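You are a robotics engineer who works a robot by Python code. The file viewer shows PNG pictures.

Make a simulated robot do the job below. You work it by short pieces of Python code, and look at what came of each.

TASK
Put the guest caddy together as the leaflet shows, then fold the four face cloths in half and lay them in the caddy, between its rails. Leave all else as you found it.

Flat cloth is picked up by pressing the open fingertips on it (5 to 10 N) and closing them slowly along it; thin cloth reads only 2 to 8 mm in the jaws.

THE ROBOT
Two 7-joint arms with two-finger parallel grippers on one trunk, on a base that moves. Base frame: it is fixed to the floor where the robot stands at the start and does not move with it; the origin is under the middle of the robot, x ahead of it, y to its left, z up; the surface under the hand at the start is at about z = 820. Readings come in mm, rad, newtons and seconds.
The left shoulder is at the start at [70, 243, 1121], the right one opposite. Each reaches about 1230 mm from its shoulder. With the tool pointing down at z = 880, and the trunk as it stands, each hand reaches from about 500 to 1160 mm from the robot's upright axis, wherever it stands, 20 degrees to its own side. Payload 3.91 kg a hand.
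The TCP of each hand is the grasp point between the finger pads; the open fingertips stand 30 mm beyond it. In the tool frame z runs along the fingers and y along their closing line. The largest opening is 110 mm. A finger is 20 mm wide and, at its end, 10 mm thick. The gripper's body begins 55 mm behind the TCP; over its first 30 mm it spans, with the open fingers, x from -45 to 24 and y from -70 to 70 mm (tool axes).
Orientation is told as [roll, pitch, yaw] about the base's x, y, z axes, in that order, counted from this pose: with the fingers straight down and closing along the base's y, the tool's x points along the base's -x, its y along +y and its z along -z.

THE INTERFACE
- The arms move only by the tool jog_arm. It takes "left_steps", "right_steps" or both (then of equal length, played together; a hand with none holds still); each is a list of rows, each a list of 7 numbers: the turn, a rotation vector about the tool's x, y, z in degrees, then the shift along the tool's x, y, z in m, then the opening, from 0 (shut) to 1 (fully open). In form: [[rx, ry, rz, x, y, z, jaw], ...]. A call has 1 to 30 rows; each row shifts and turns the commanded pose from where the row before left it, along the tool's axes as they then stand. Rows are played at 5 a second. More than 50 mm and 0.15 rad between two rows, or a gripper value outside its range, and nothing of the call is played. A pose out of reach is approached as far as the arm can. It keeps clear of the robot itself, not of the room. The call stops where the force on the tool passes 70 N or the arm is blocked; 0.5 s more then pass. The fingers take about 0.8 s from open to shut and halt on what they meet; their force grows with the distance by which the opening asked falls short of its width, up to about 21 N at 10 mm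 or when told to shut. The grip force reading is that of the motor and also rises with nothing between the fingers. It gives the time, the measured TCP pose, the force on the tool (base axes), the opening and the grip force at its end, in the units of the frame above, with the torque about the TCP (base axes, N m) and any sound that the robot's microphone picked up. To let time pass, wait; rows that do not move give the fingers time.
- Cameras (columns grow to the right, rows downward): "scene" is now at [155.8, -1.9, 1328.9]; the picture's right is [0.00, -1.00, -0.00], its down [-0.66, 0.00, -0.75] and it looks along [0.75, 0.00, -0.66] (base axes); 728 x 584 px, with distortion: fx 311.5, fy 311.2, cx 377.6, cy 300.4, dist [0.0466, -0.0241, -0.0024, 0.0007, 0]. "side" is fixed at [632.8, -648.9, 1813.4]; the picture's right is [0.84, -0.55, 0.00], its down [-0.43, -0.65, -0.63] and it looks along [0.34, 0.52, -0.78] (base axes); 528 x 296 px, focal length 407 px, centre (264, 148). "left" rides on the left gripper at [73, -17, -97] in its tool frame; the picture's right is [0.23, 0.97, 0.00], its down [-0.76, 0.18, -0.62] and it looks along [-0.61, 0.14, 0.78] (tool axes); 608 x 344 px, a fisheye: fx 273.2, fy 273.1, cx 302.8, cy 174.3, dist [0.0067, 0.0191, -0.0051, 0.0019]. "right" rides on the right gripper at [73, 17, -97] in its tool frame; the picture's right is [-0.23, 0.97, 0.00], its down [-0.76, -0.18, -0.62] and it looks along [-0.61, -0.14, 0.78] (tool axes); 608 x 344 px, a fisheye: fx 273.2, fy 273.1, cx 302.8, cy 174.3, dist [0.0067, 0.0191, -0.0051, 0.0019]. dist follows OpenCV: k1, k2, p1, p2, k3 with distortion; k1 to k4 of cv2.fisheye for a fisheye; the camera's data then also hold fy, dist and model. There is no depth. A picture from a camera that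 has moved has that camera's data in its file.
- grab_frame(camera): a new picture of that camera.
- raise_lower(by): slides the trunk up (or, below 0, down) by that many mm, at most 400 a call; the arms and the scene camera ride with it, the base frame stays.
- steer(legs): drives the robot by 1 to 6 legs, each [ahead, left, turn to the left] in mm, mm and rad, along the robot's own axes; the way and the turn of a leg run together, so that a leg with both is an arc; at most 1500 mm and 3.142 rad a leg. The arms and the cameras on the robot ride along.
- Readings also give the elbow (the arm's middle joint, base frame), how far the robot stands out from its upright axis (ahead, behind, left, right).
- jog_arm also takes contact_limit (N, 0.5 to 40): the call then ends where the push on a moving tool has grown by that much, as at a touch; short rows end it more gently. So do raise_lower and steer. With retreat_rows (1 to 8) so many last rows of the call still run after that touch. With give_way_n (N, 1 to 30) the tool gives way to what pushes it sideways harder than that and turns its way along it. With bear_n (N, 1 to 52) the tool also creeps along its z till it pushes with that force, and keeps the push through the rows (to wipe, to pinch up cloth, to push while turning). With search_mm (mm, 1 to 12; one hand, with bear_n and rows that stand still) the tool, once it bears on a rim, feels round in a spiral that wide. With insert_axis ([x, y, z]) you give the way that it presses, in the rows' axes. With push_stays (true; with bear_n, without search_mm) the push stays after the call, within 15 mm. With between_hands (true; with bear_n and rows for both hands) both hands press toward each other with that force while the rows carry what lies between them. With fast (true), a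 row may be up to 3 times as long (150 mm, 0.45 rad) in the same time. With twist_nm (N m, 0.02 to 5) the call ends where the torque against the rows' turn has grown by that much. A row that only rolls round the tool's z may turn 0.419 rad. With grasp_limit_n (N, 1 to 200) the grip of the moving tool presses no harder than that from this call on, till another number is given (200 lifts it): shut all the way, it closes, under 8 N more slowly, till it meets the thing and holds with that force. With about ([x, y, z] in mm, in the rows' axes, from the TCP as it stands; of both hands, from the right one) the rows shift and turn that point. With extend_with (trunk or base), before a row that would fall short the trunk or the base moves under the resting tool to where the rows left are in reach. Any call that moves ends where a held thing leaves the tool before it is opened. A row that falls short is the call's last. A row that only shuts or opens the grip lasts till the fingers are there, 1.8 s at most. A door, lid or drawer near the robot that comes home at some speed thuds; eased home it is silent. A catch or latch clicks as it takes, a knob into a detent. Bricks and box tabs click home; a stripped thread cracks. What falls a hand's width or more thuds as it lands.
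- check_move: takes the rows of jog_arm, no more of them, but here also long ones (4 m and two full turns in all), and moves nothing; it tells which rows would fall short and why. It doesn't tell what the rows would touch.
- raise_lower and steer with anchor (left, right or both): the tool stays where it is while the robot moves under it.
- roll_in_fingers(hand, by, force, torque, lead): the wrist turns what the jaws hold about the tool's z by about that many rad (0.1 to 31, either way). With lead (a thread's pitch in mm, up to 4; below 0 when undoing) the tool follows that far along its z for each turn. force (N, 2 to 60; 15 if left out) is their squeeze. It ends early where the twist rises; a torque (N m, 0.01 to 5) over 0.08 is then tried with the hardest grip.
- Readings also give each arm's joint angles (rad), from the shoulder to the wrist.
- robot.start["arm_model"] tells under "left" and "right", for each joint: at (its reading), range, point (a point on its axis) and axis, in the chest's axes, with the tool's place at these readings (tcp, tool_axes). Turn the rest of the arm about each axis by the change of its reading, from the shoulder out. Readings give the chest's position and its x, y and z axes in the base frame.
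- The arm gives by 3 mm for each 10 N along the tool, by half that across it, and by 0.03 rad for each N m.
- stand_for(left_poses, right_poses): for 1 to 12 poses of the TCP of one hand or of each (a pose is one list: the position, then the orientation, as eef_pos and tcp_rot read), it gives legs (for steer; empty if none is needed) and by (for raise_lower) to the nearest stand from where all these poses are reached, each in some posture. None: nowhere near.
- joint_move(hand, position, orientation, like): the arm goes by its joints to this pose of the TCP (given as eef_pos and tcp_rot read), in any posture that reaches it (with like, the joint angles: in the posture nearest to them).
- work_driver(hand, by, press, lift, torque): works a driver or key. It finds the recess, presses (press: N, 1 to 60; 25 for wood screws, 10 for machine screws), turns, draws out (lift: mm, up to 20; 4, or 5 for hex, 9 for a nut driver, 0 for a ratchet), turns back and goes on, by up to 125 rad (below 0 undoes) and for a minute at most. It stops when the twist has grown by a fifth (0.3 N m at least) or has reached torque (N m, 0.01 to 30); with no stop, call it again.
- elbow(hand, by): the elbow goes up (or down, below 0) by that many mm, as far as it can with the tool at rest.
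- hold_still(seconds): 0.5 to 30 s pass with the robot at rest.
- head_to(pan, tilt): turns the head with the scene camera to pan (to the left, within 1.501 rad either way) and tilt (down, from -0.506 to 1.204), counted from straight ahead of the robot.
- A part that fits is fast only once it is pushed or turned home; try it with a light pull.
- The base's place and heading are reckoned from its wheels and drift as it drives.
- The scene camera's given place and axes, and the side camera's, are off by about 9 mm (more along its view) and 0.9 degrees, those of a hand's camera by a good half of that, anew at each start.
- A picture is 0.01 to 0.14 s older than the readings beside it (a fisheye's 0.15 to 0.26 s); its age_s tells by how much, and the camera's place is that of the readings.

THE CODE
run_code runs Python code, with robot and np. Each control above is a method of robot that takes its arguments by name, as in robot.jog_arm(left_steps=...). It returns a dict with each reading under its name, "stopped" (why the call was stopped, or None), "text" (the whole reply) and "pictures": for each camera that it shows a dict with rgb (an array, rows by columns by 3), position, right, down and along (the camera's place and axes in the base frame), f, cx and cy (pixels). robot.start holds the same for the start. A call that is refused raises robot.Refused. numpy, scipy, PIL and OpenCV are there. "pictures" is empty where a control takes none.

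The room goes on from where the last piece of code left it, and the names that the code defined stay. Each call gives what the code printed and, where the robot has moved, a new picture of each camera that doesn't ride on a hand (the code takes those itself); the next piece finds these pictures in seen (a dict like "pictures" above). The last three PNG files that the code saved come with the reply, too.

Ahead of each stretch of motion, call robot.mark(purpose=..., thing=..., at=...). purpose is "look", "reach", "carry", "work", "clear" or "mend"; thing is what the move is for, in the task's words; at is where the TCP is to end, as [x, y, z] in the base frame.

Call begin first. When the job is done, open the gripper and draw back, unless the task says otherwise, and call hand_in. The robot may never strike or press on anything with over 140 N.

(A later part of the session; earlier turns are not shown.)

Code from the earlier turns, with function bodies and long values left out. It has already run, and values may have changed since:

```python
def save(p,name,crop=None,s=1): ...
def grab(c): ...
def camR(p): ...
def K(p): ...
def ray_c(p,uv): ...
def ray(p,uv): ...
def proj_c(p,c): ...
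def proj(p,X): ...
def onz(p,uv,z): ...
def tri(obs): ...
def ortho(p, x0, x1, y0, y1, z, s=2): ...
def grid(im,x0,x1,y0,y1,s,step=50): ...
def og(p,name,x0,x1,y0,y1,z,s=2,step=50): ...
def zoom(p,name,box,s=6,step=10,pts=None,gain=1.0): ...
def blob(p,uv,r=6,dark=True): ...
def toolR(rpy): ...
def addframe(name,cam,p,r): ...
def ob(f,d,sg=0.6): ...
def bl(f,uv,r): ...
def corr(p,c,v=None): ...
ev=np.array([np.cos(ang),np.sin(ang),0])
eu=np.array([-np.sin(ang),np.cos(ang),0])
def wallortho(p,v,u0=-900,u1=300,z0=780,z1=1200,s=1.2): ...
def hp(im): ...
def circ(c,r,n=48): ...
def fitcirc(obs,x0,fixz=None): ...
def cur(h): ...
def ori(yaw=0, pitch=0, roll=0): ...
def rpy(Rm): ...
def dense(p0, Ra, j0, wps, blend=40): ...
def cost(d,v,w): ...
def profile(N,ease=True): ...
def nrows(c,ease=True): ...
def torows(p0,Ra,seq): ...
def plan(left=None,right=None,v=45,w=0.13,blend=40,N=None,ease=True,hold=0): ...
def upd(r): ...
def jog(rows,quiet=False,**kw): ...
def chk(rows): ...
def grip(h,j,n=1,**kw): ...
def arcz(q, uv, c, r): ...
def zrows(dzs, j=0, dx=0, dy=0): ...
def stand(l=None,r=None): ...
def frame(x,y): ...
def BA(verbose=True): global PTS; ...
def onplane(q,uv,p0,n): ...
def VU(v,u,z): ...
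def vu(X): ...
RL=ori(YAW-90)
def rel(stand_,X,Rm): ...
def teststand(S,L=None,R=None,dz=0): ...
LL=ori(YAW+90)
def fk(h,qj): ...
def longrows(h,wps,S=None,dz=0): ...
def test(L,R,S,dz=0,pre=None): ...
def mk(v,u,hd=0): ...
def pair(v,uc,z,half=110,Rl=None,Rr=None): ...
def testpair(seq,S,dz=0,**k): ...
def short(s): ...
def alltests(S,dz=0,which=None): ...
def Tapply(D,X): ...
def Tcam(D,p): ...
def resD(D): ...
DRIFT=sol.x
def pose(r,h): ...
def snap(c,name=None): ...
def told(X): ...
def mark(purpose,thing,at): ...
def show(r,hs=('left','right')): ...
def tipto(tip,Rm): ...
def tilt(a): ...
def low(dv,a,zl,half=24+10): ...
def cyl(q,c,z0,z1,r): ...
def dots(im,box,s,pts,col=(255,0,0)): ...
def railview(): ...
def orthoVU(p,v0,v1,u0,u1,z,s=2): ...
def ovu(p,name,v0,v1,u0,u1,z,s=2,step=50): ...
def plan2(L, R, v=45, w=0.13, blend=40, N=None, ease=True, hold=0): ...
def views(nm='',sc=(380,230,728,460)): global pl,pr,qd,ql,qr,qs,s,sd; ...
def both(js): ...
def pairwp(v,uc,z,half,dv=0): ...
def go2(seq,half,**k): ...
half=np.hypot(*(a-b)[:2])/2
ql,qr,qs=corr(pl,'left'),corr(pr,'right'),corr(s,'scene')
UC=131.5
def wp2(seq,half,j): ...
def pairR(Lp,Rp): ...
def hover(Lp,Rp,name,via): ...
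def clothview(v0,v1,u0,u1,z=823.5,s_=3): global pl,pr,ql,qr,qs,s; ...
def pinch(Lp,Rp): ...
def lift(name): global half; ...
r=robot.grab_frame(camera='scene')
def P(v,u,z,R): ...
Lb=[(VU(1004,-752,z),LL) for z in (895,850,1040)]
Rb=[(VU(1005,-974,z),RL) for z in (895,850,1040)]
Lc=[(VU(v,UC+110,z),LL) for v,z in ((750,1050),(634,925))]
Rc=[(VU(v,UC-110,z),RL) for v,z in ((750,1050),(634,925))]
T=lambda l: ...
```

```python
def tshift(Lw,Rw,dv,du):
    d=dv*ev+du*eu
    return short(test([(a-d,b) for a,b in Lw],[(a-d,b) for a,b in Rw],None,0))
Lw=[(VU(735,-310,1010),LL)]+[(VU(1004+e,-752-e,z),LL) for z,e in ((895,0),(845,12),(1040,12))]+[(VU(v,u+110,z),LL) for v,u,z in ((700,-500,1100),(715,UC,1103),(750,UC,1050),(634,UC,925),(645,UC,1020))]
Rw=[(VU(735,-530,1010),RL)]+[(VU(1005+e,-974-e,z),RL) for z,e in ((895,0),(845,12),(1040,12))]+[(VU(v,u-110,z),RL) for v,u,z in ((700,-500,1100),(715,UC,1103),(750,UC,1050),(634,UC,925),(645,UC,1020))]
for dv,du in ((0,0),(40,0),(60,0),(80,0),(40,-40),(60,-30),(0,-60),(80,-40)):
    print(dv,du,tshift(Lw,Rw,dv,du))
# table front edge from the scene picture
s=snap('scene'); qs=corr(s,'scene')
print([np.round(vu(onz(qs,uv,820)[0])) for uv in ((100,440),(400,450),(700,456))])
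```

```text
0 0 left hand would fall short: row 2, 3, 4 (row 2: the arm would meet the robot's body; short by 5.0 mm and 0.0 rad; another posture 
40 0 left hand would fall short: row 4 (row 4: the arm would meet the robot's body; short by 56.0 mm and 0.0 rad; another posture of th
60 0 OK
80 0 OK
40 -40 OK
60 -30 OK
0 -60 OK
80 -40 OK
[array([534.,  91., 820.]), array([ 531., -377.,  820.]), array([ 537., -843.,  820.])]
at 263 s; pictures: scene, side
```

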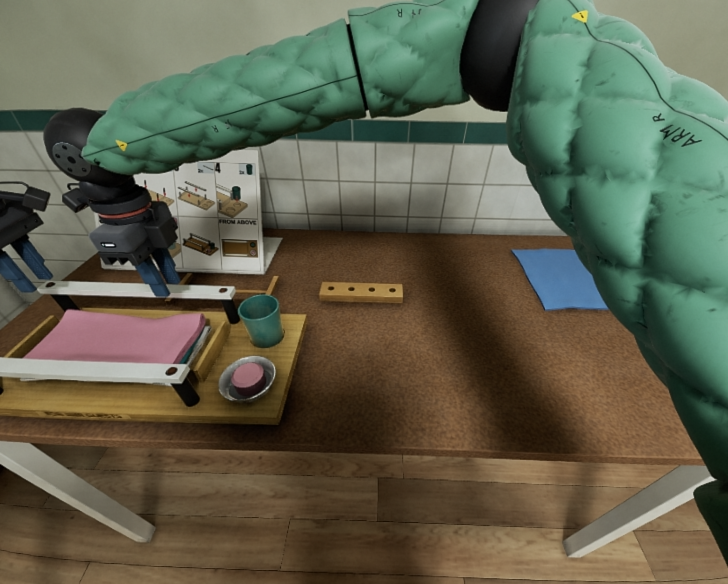

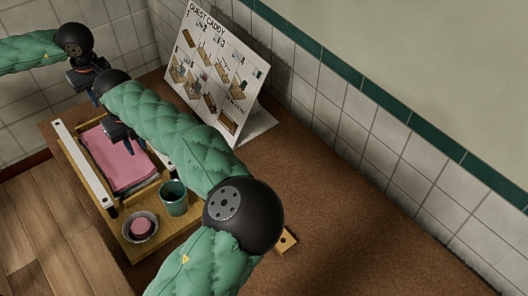

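```python
print(tshift(Lw,Rw,40,-50))
# pins as seen now, to check the odometry afterwards
PIN0=[vu(onz(p,uv,928)[0]) for p,uv in ((ql,(219.5,147)),(ql,(437.5,188.5)),(qr,(381,153.5)),(qr,(173.5,192.5)))]
print(np.round(PIN0,1))
Lp=(1004,-752); Rp=(1005,-974)
mark('reach','blue face cloth',VU(*Rp,853))
r=upd(robot.steer(legs=[[40,-50,0]])); show(r,['left','right'])
views(sc=(0,200,330,440)); P_after=(ql,qr,qs)
rows=hover(Lp,Rp,'blue face cloth',[(790,-420,1012)])
txt=robot.check_move(**rows)['text']
if txt.startswith('every') and not r['stopped']:
    jog(rows)
    import shutil; shutil.copy('a.png','c.png')
    clothview(840,1170,-1020,-700)
```

```text
OK
[[780.8 296.4 928. ]
 [594.4 296.6 928. ]
 [780.7 -33.6 928. ]
 [590.9 -34.1 928. ]]
left vuz [ 766.9  189.3 1005.1] rpy [ 0.17  0.   94.79] F [0.2, -0.8, 0.1]  T [0.11, 0.02, 0.0] gap 24.5 0.1 elb [264.0, 416.0, 1123.0]
right vuz [ 766.7  -30.7 1004.6] rpy [ -0.29   0.23 -84.89] F [-0.2, -0.1, 0.1]  T [0.0, -0.04, 0.0] gap 24.6 0.1 elb [795.0, -451.0, 1311.0]
t 264.4 stopped: None 
25 rows: every row is in reach
left vuz [1002.7 -749.7  896.4] rpy [-0.17  0.   95.07] F [0.2, -0.1, 0.2]  T [0.02, 0.02, 0.0] gap 46.6 0.1 elb [803.0, -210.0, 1092.0]
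right vuz [1004.2 -971.4  898.6] rpy [  0.29   0.   -84.72] F [-0.4, -0.1, 0.3]  T [0.03, -0.05, 0.0] gap 46.7 0.1 elb [615.0, -1054.0, 1190.0]
t 270.4 stopped: None
at 270 s; pictures: scene, side, b.png, c.png, a.png
```

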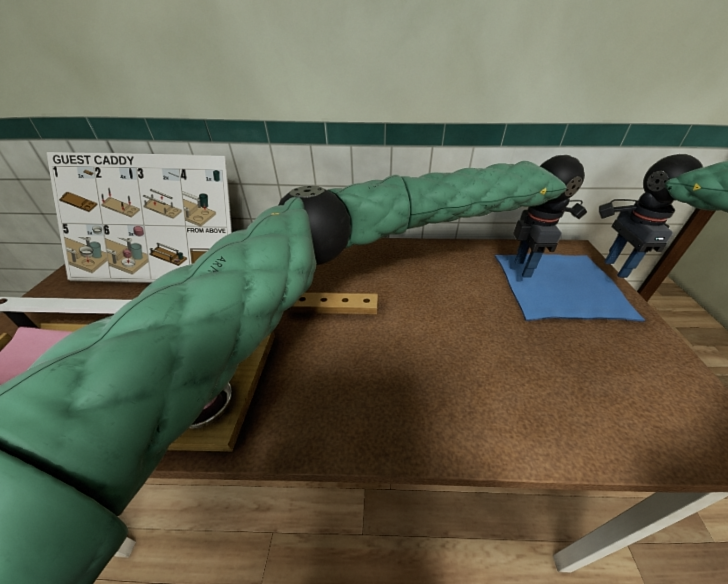

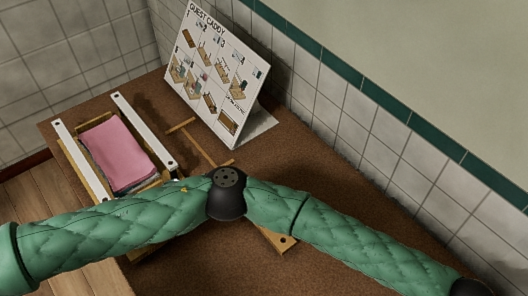

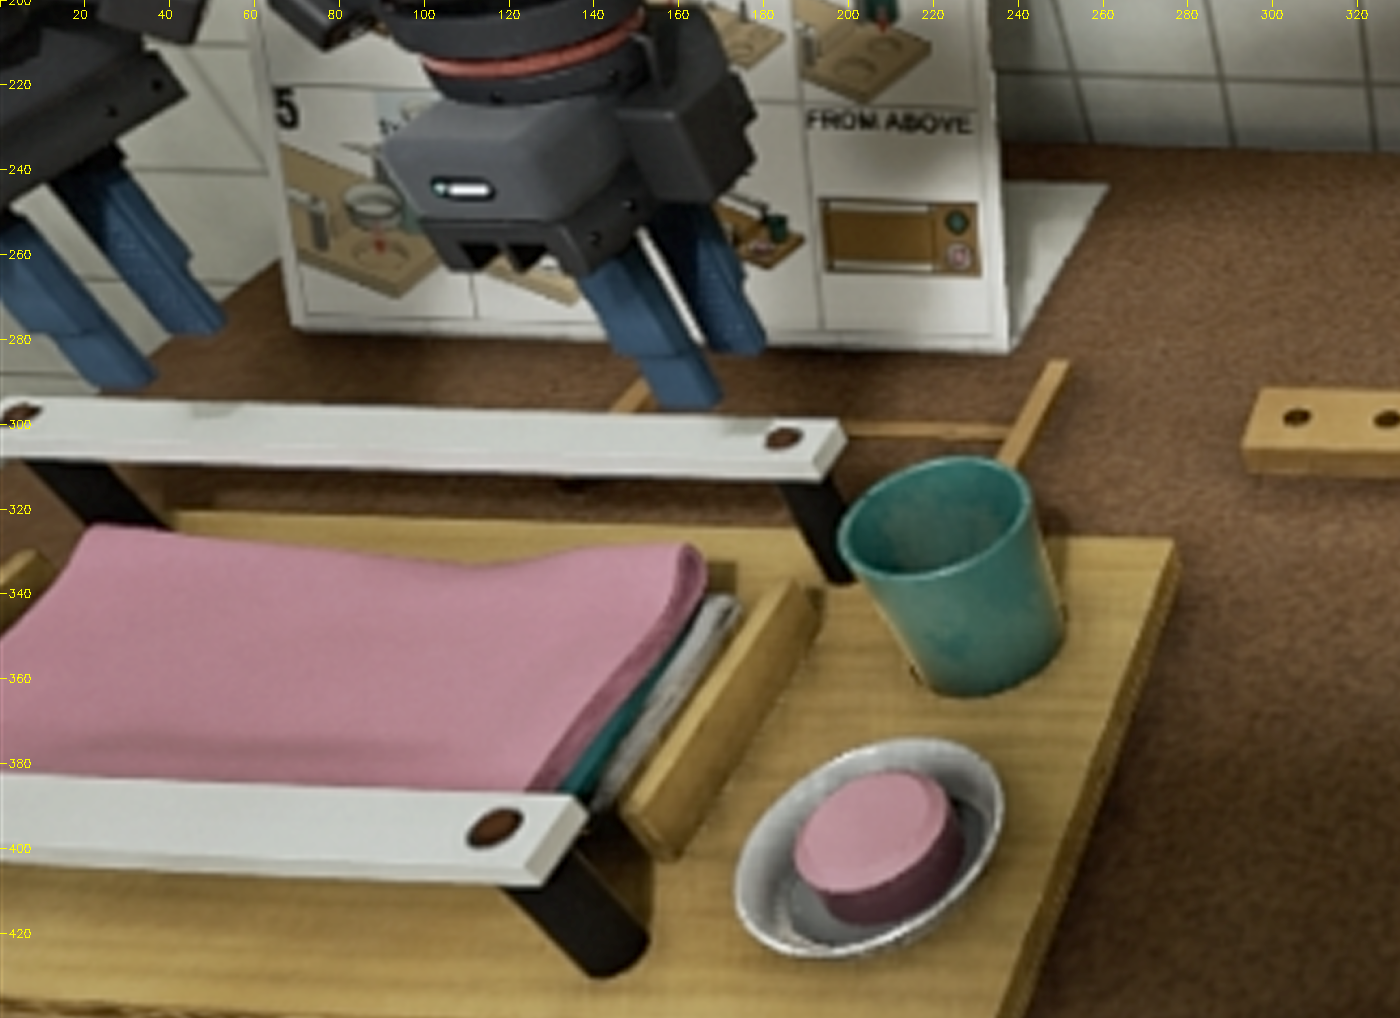

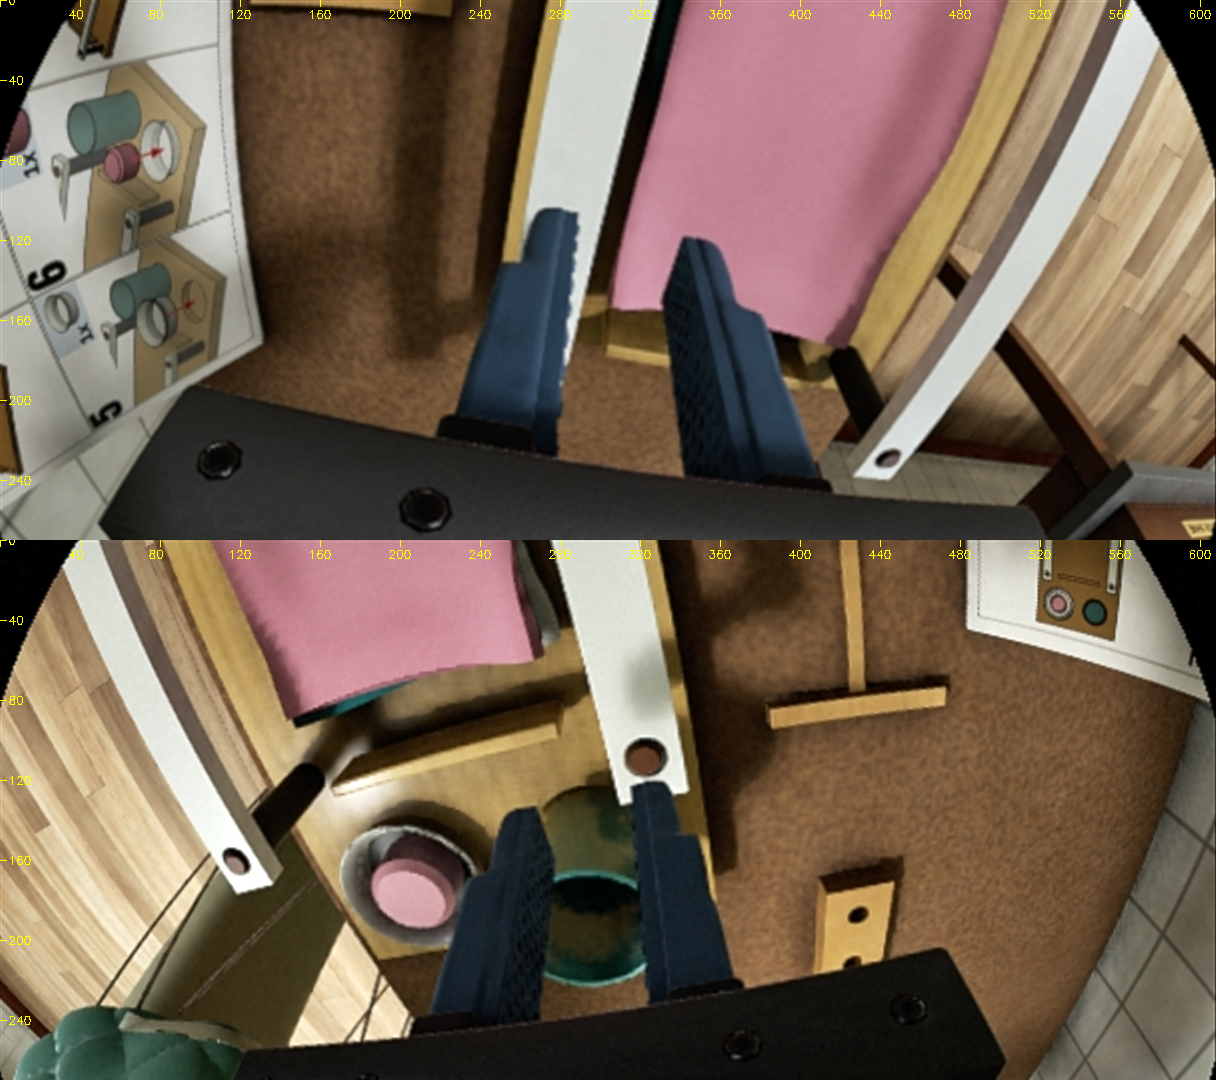

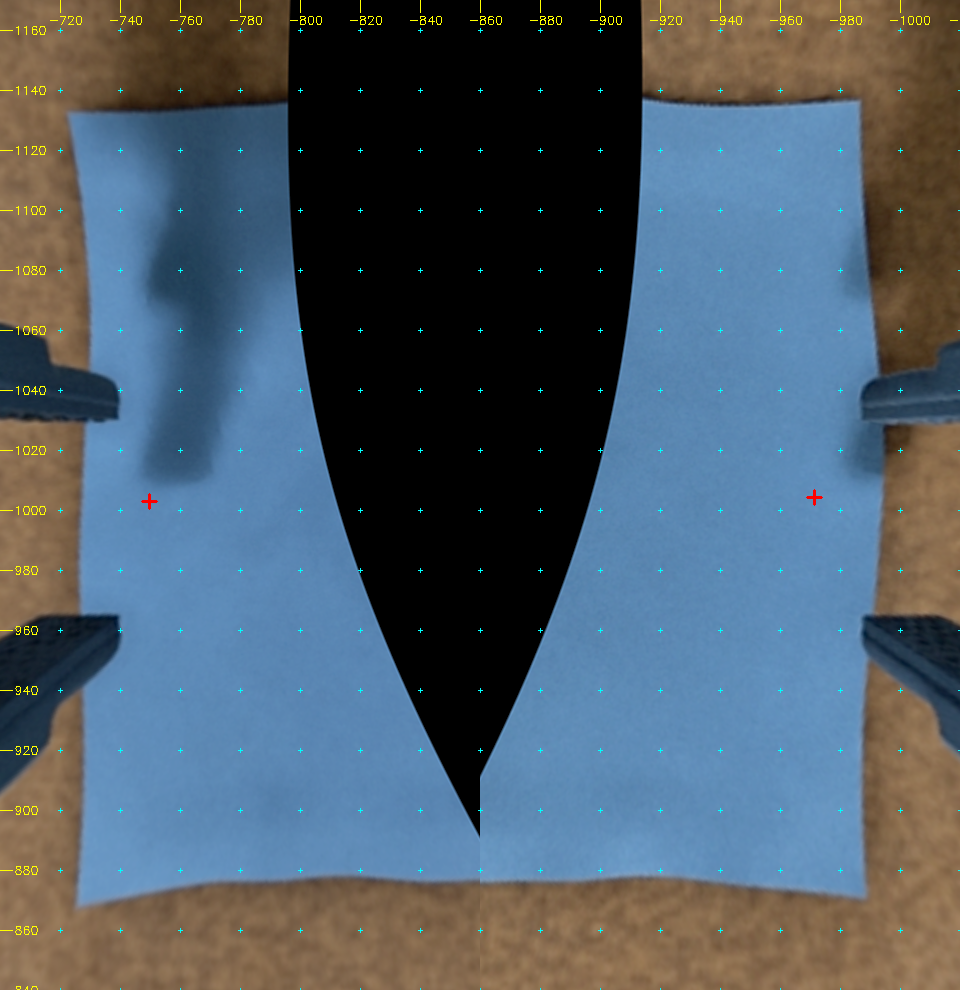

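```python
a,b,c=P_after
print(np.round([vu(onz(p,uv,928)[0]) for p,uv in ((a,(444,229)),(b,(322.7,108.5)),(b,(118,160.5)))],1), '\n', np.round(PIN0[1:],1))
Lp=(1002.2,-747.5); Rp=(1004.3,-969.3)
r=pinch(Lp,Rp)
ok=all(2.5<r[h+'_finger_gap']<9 for h in('left','right'))
print(ok)
if ok: print(lift('blue face cloth'),half)
views(sc=(480,120,728,330))
```

```text
[[595.6 295.1 928. ]
 [784.3 -37.3 928. ]
 [594.5 -37.3 928. ]] 
 [[594.4 296.6 928. ]
 [780.7 -33.6 928. ]
 [590.9 -34.1 928. ]]
left vuz [1001.9 -747.8  853.2] rpy [-0.11  0.   95.99] F [0.8, -2.0, 6.6] [0.46, -1.24, 6.61] T [-0.06, 0.02, 0.01] gap 6.9 4.6 elb [801.0, -211.0, 1069.0]
right vuz [1003.8 -970.2  853.4] rpy [ -0.11   0.   -84.21] F [-1.3, 0.3, 6.0] [0.5, -0.07, 6.88] T [0.04, -0.02, 0.0] gap 7.5 3.5 elb [623.0, -1051.0, 1173.0]
t 281.9 stopped: None 
True
left vuz [1001.5 -748.  1036.6] rpy [-0.11 -0.11 95.99] F [0.2, -0.7, -0.1]  T [0.02, 0.02, -0.01] gap 6.2 3.1 elb [800.0, -214.0, 1169.0]
right vuz [1004.2 -970.6 1037.4] rpy [ -0.23   0.11 -84.21] F [-0.6, 0.1, -0.2]  T [0.06, -0.07, -0.01] gap 7.0 2.7 elb [606.0, -1052.0, 1227.0]
t 285.0 stopped: None 
True 111.2053618311635
at 286 s; pictures: scene, side, a.png, b.png
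```

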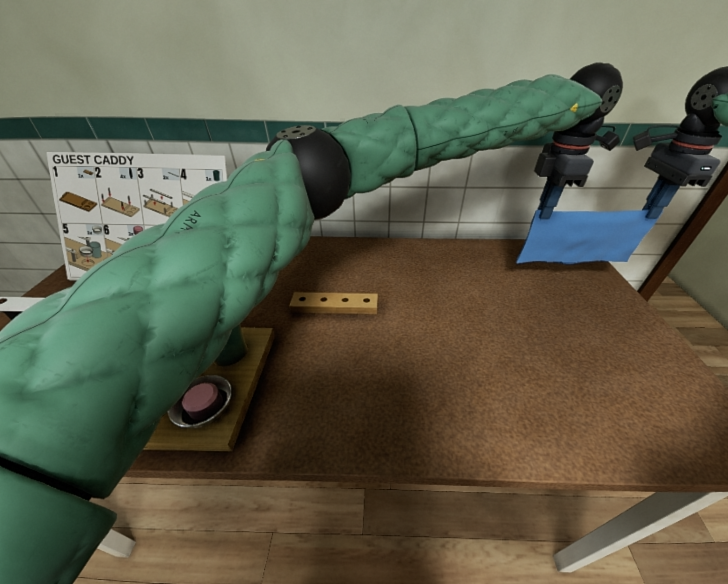

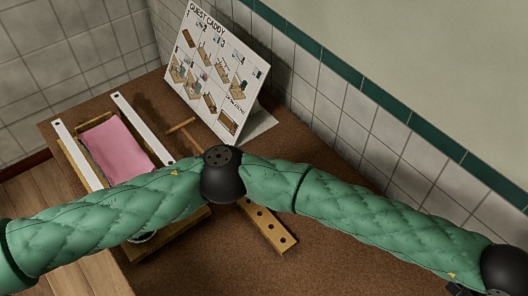

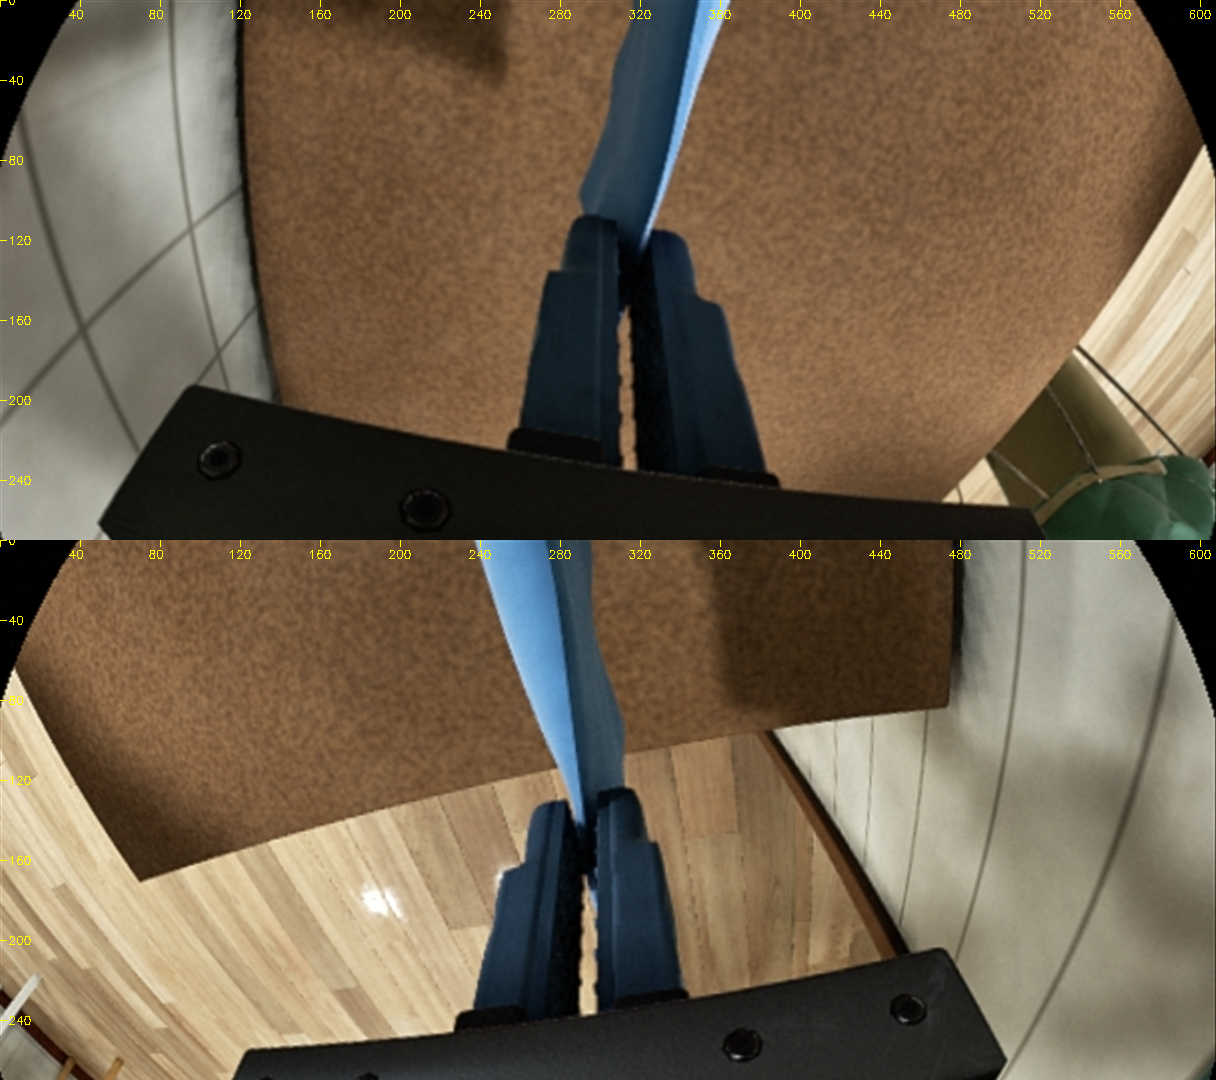

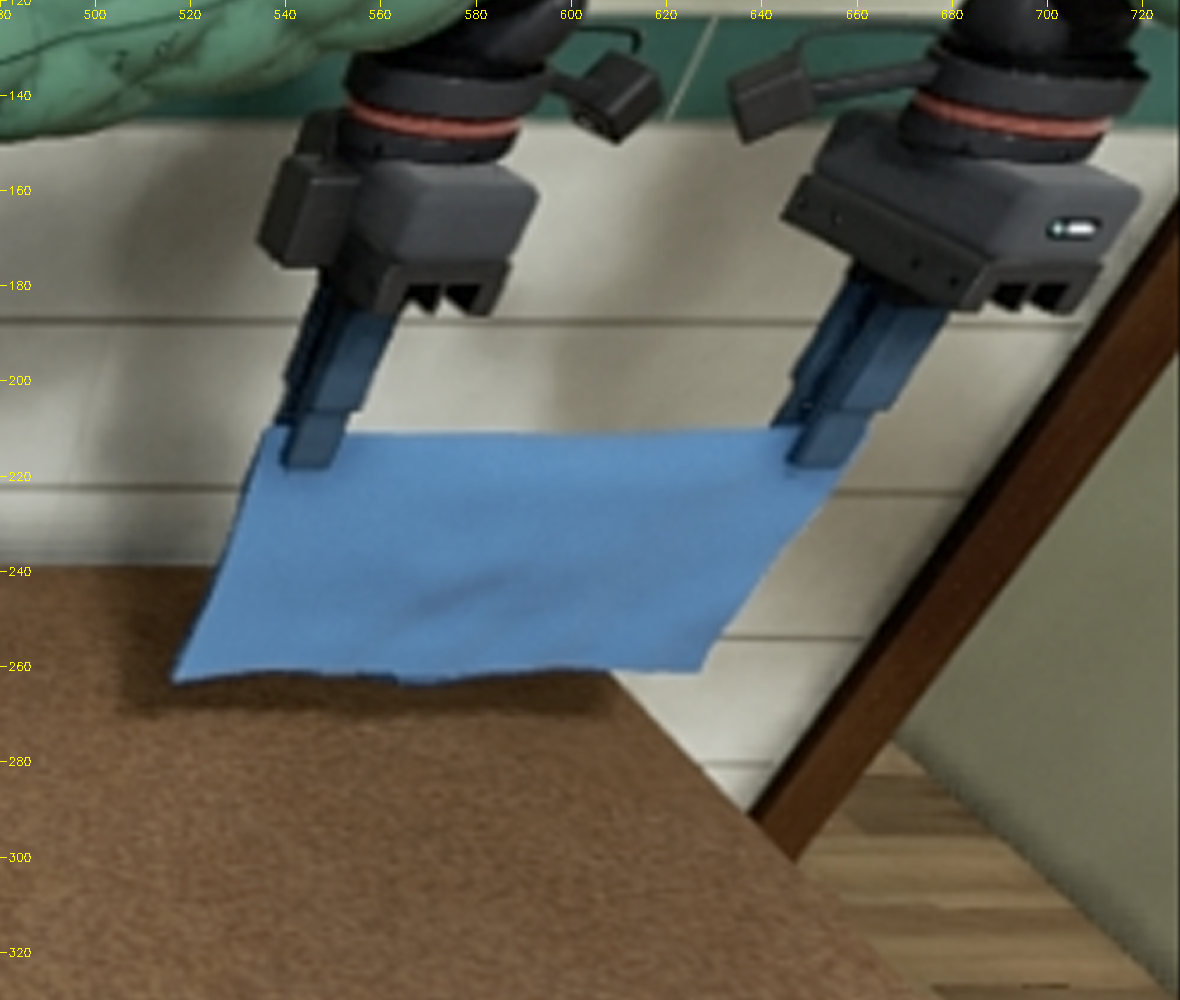

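```python
DRIFT[:2]+=(-3*ev+3*eu)[:2]
mark('carry','blue face cloth',VU(634.5,UC-half,928))
rows=go2([(740,-480,1103),(722,UC-30,1106),(734,UC,1090),(751,UC,1051)],half,v=44,blend=[130,50,20])
txt=robot.check_move(**{k:v[:30] for k,v in rows.items()})['text']; print(len(rows['left_steps']),txt[:500])
if txt.startswith('every'):
    jog(rows)
    views(sc=(0,200,330,460))
```

```text
28 every row is in reach
left vuz [ 755.9  242.4 1049.5] rpy [ 0.29  0.11 95.01] F [0.1, -0.6, -0.3]  T [0.0, 0.02, -0.01] gap 6.2 3.0 elb [248.0, 416.0, 1127.0]
right vuz [ 756.    20.4 1046.6] rpy [  0.    -0.23 -85.24] F [-0.4, 0.3, 0.1]  T [0.04, -0.05, 0.0] gap 6.9 2.2 elb [763.0, -408.0, 1345.0]
t 292.9 stopped: None
at 293 s; pictures: scene, side, a.png, b.png
```

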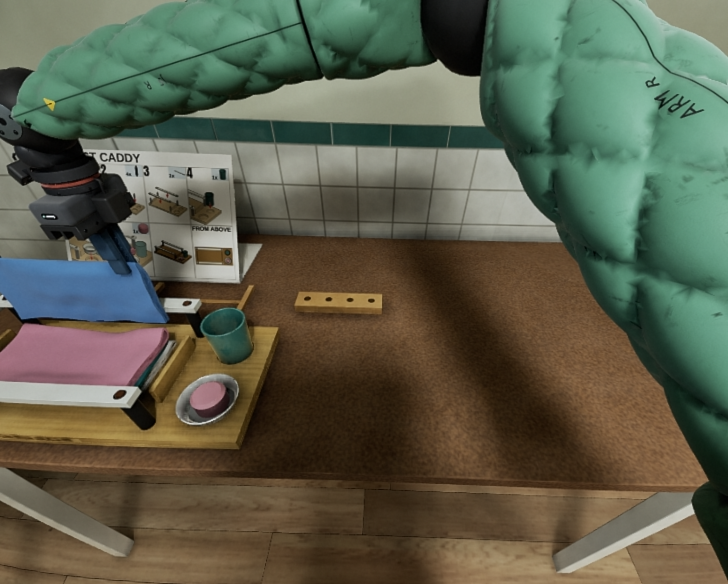

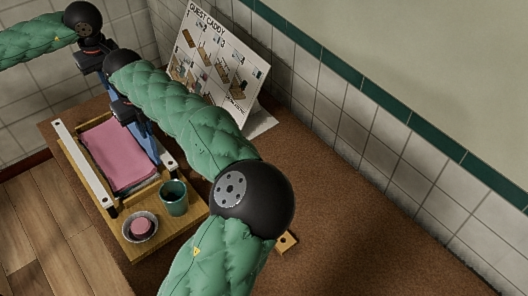

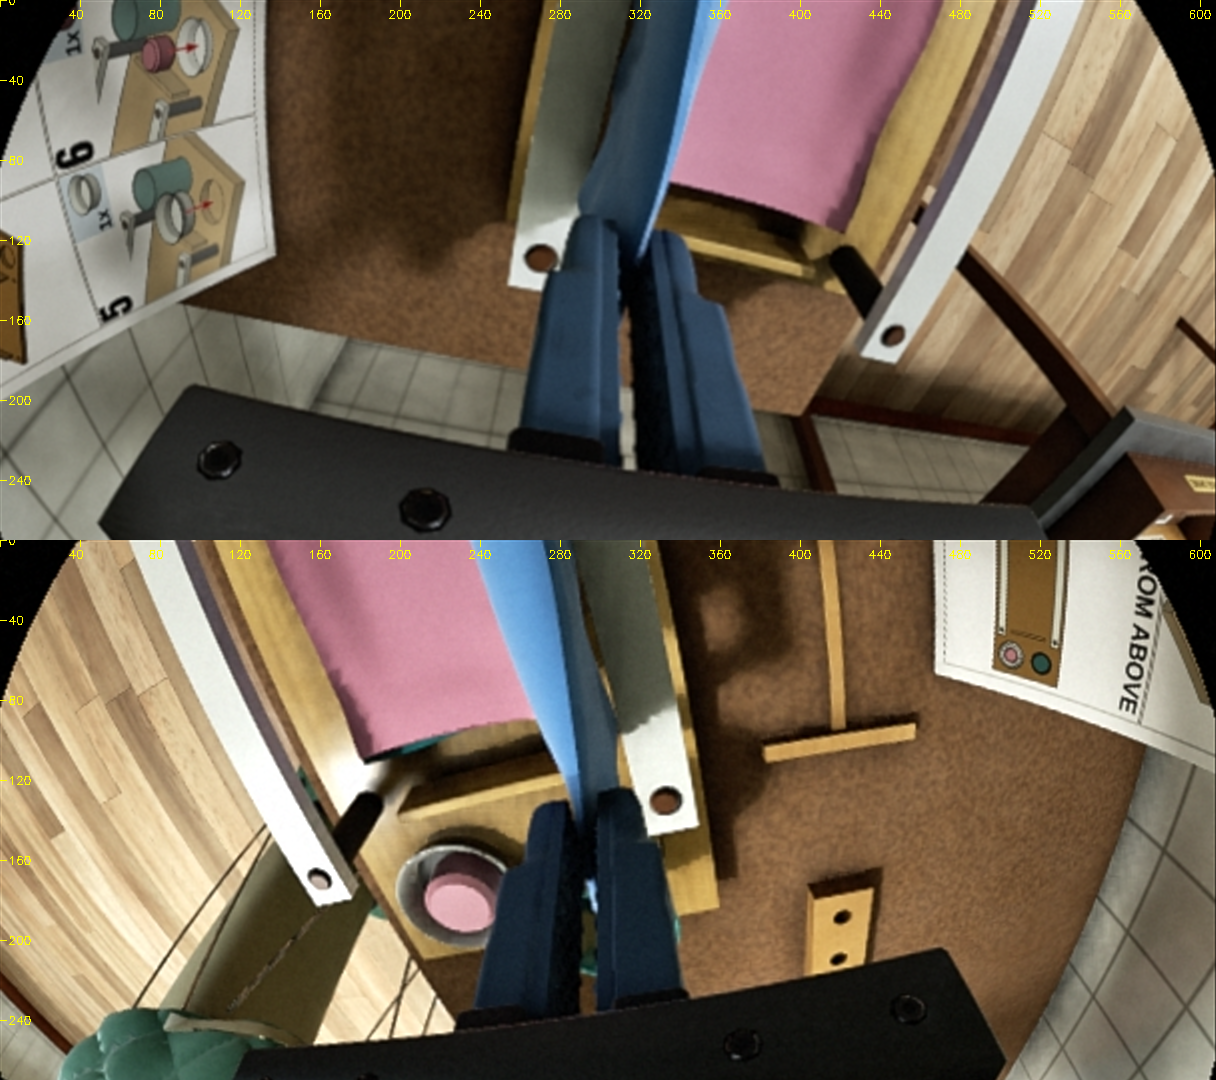

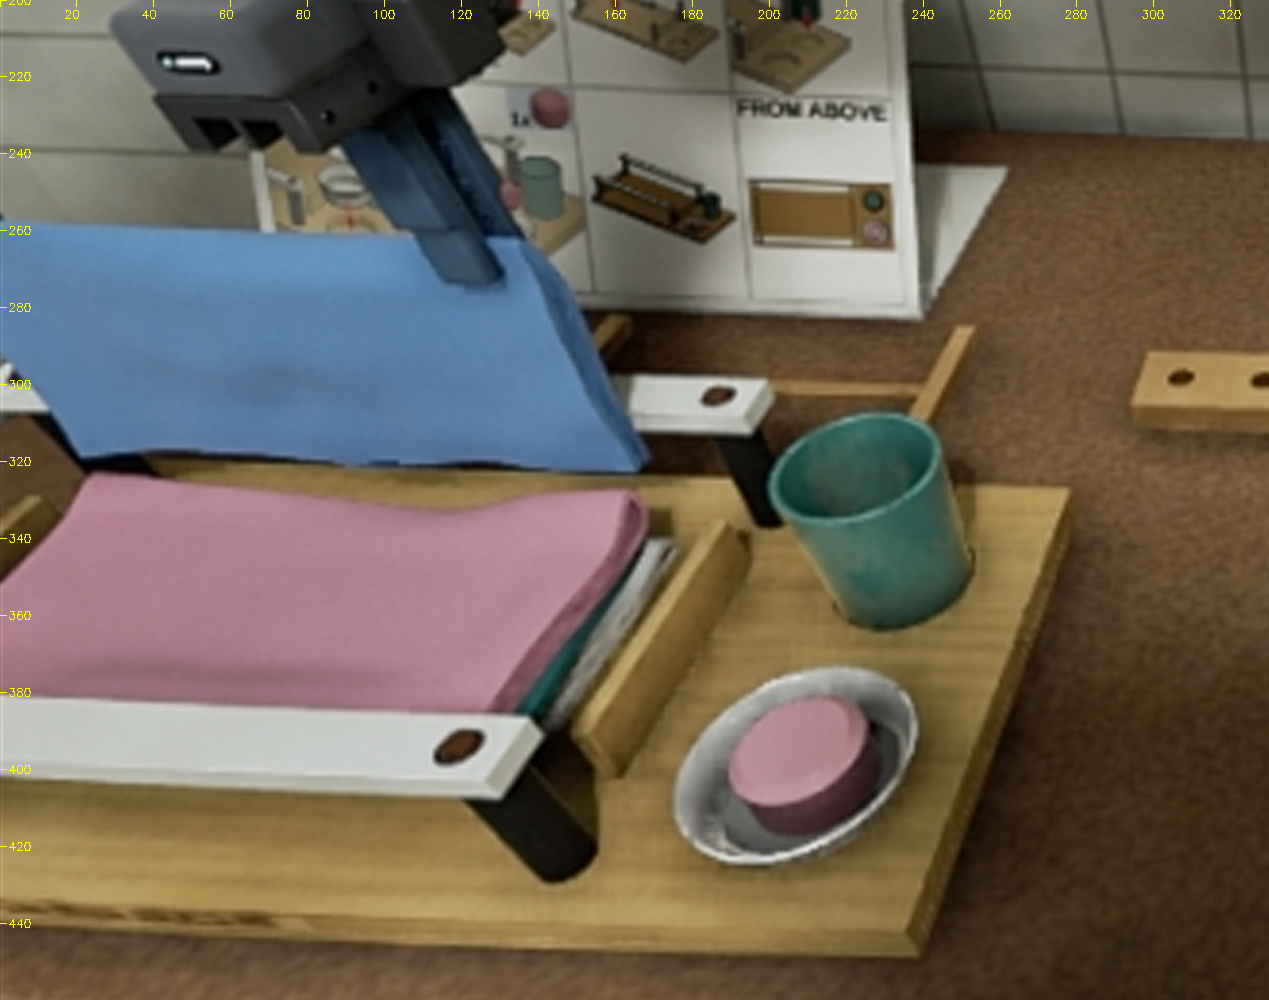

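```python
print(np.round([vu(onz(p,uv,928)[0]) for p,uv in ((ql,(270.5,129)),(ql,(446.5,168)),(qr,(333,130.5)),(qr,(160,169.5)))],1))
rows=go2([(747,UC,1040),(726,UC,1024),(666,UC,967),(634.5,UC,928)],half,v=15,blend=[5,15,20])
txt=robot.check_move(**rows)['text']; print(txt[:400])
if txt.startswith('every'):
    jog(rows)
    views(sc=(0,200,330,460))
```

```text
[[777.4 300.3 928. ]
 [590.5 301.1 928. ]
 [777.7 -30.1 928. ]
 [588.2 -30.1 928. ]]
every row is in reach
left vuz [634.8 244.8 928.1] rpy [-0.17  0.17 94.96] F [0.3, -1.5, 0.2]  T [-0.01, 0.01, 0.0] gap 6.2 3.7 elb [110.0, 392.0, 1140.0]
right vuz [633.8  21.5 927.8] rpy [  0.11  -0.29 -85.24] F [-0.3, 0.7, 0.2]  T [0.07, -0.05, 0.0] gap 6.7 2.1 elb [755.0, -368.0, 1321.0]
t 297.1 stopped: None
at 297 s; pictures: scene, side, a.png, b.png
```

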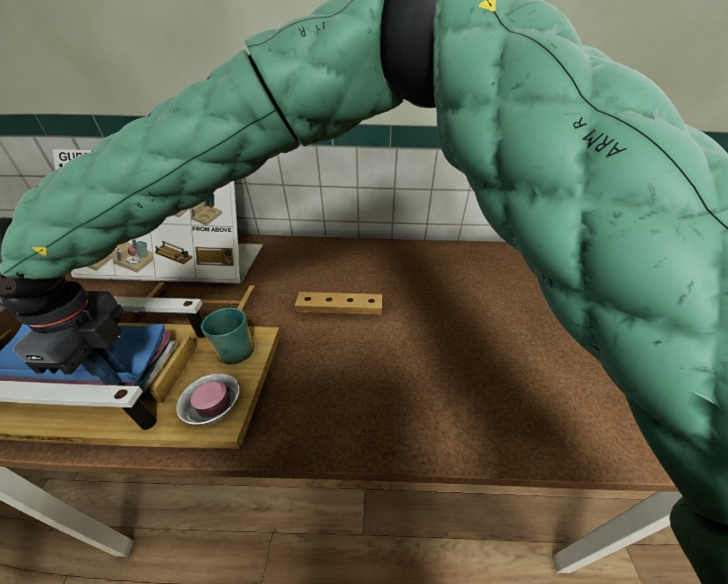

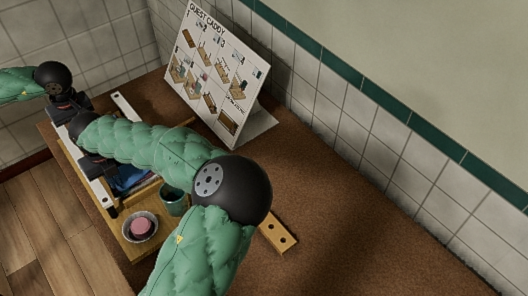

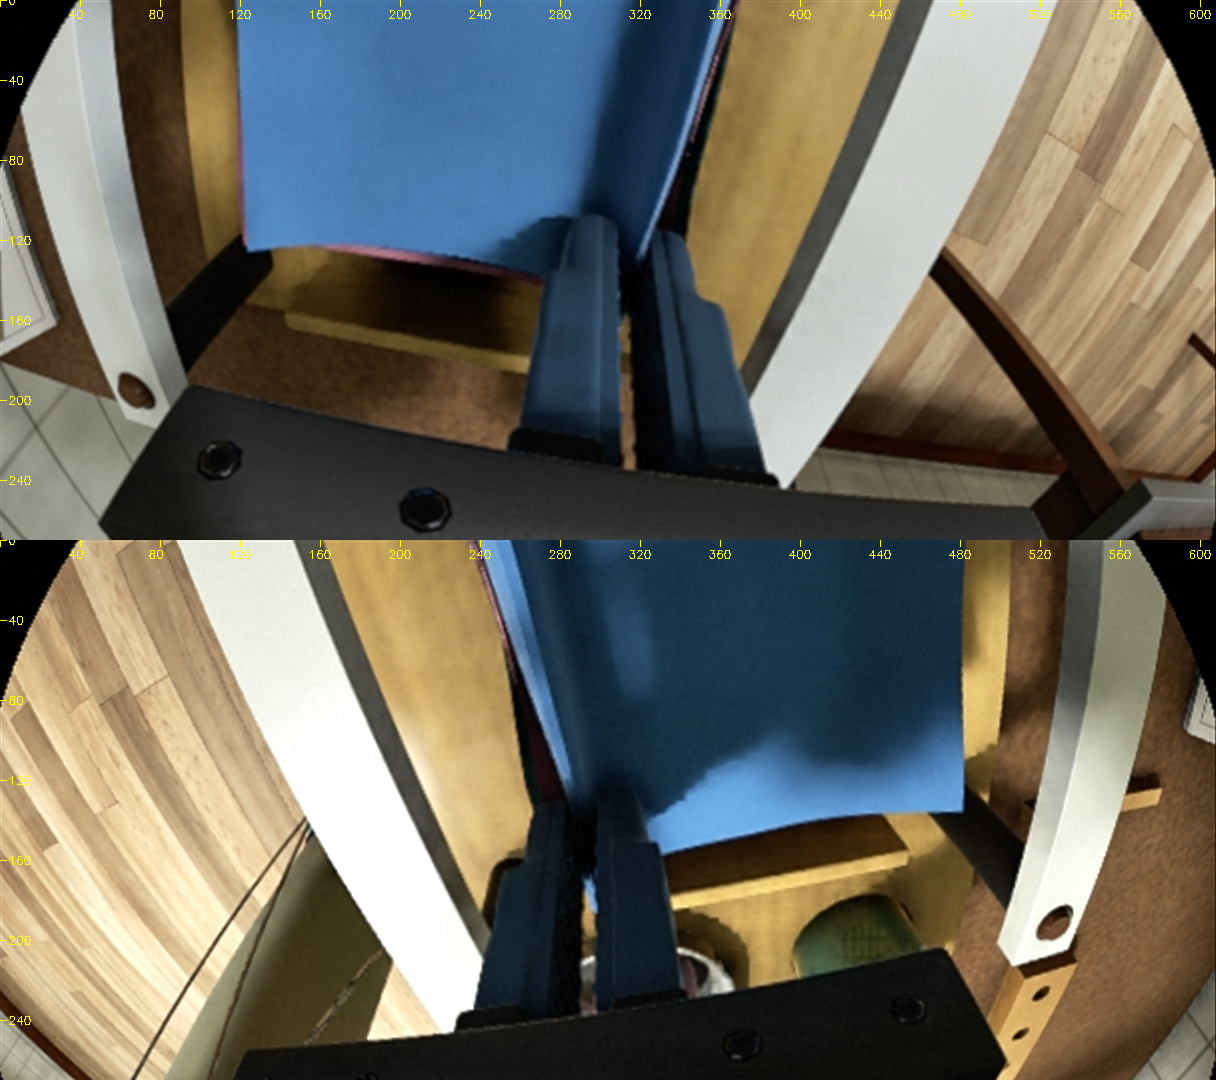

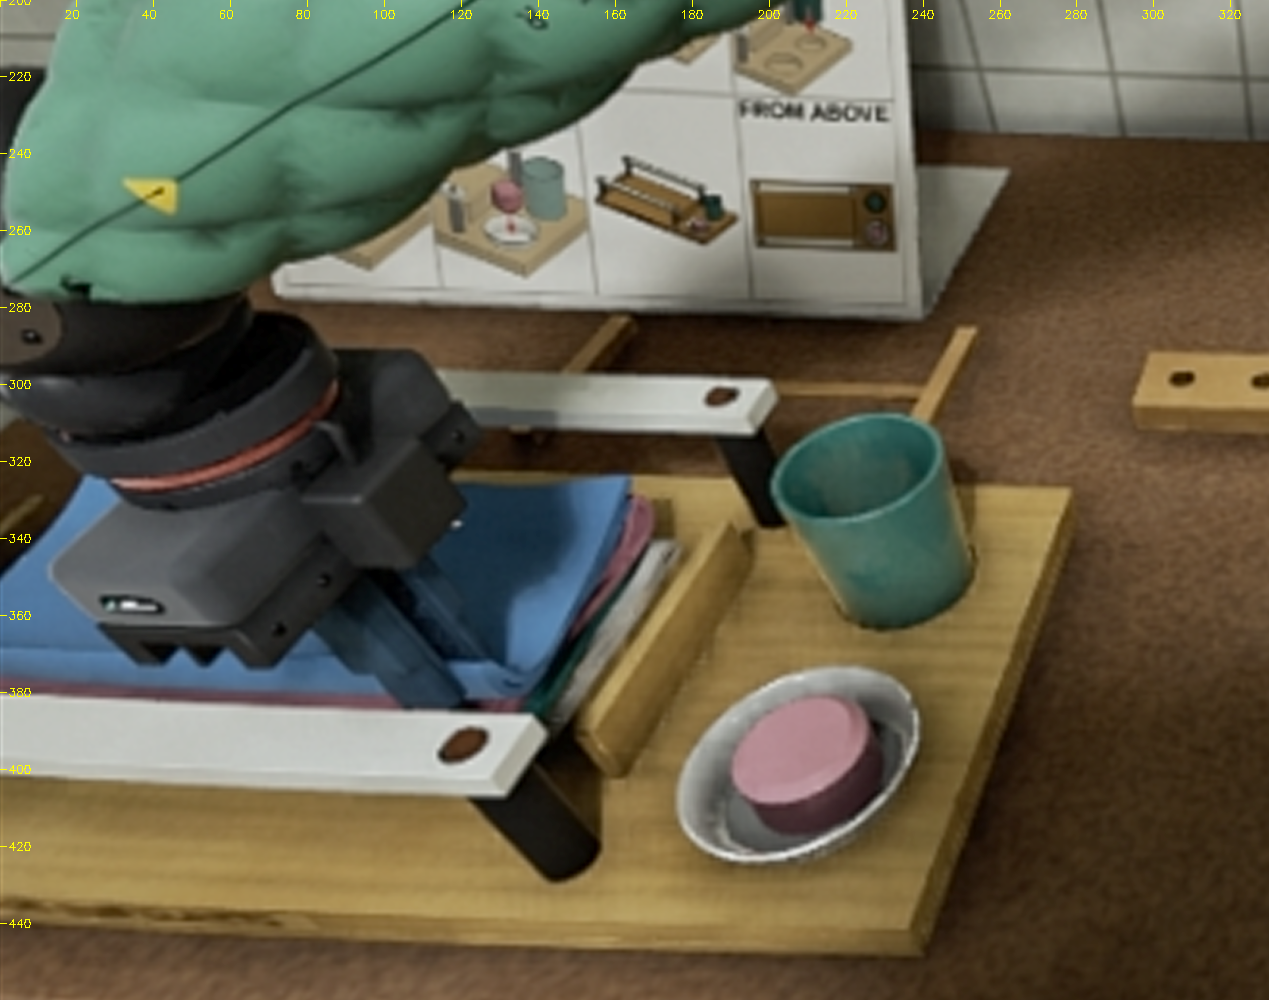

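```python
mark('clear','blue face cloth',VU(650,UC-half,1025))
jog({h+'_steps':zrows([-5],j=0.0)+zrows([0],j=0.22) for h in('left','right')})
jog(plan2(*wp2([(634.5,UC,965),(650,UC,1025)],half,0.22),v=30))
views(sc=(0,200,330,460))
```

```text
left vuz [634.9 244.8 933.6] rpy [-0.17  0.29 94.96] F [0.4, -0.4, 0.0]  T [0.04, 0.05, 0.0] gap 24.2 0.1 elb [110.0, 392.0, 1140.0]
right vuz [633.9  20.6 933. ] rpy [  0.     0.   -84.84] F [-0.5, -0.3, 0.2]  T [0.05, -0.07, -0.01] gap 23.8 0.2 elb [756.0, -371.0, 1323.0]
t 297.8 stopped: None 
left vuz [ 649.9  242.5 1024.1] rpy [-0.11 -0.17 95.01] F [0.0, -0.3, 0.2]  T [0.03, 0.02, 0.01] gap 24.2 0.2 elb [135.0, 399.0, 1135.0]
right vuz [ 650.1   20.8 1025.6] rpy [  0.     0.   -84.84] F [-0.4, -0.3, -0.3]  T [0.04, -0.07, 0.0] gap 23.8 0.1 elb [749.0, -396.0, 1361.0]
t 299.4 stopped: None
at 299 s; pictures: scene, side, a.png, b.png
```

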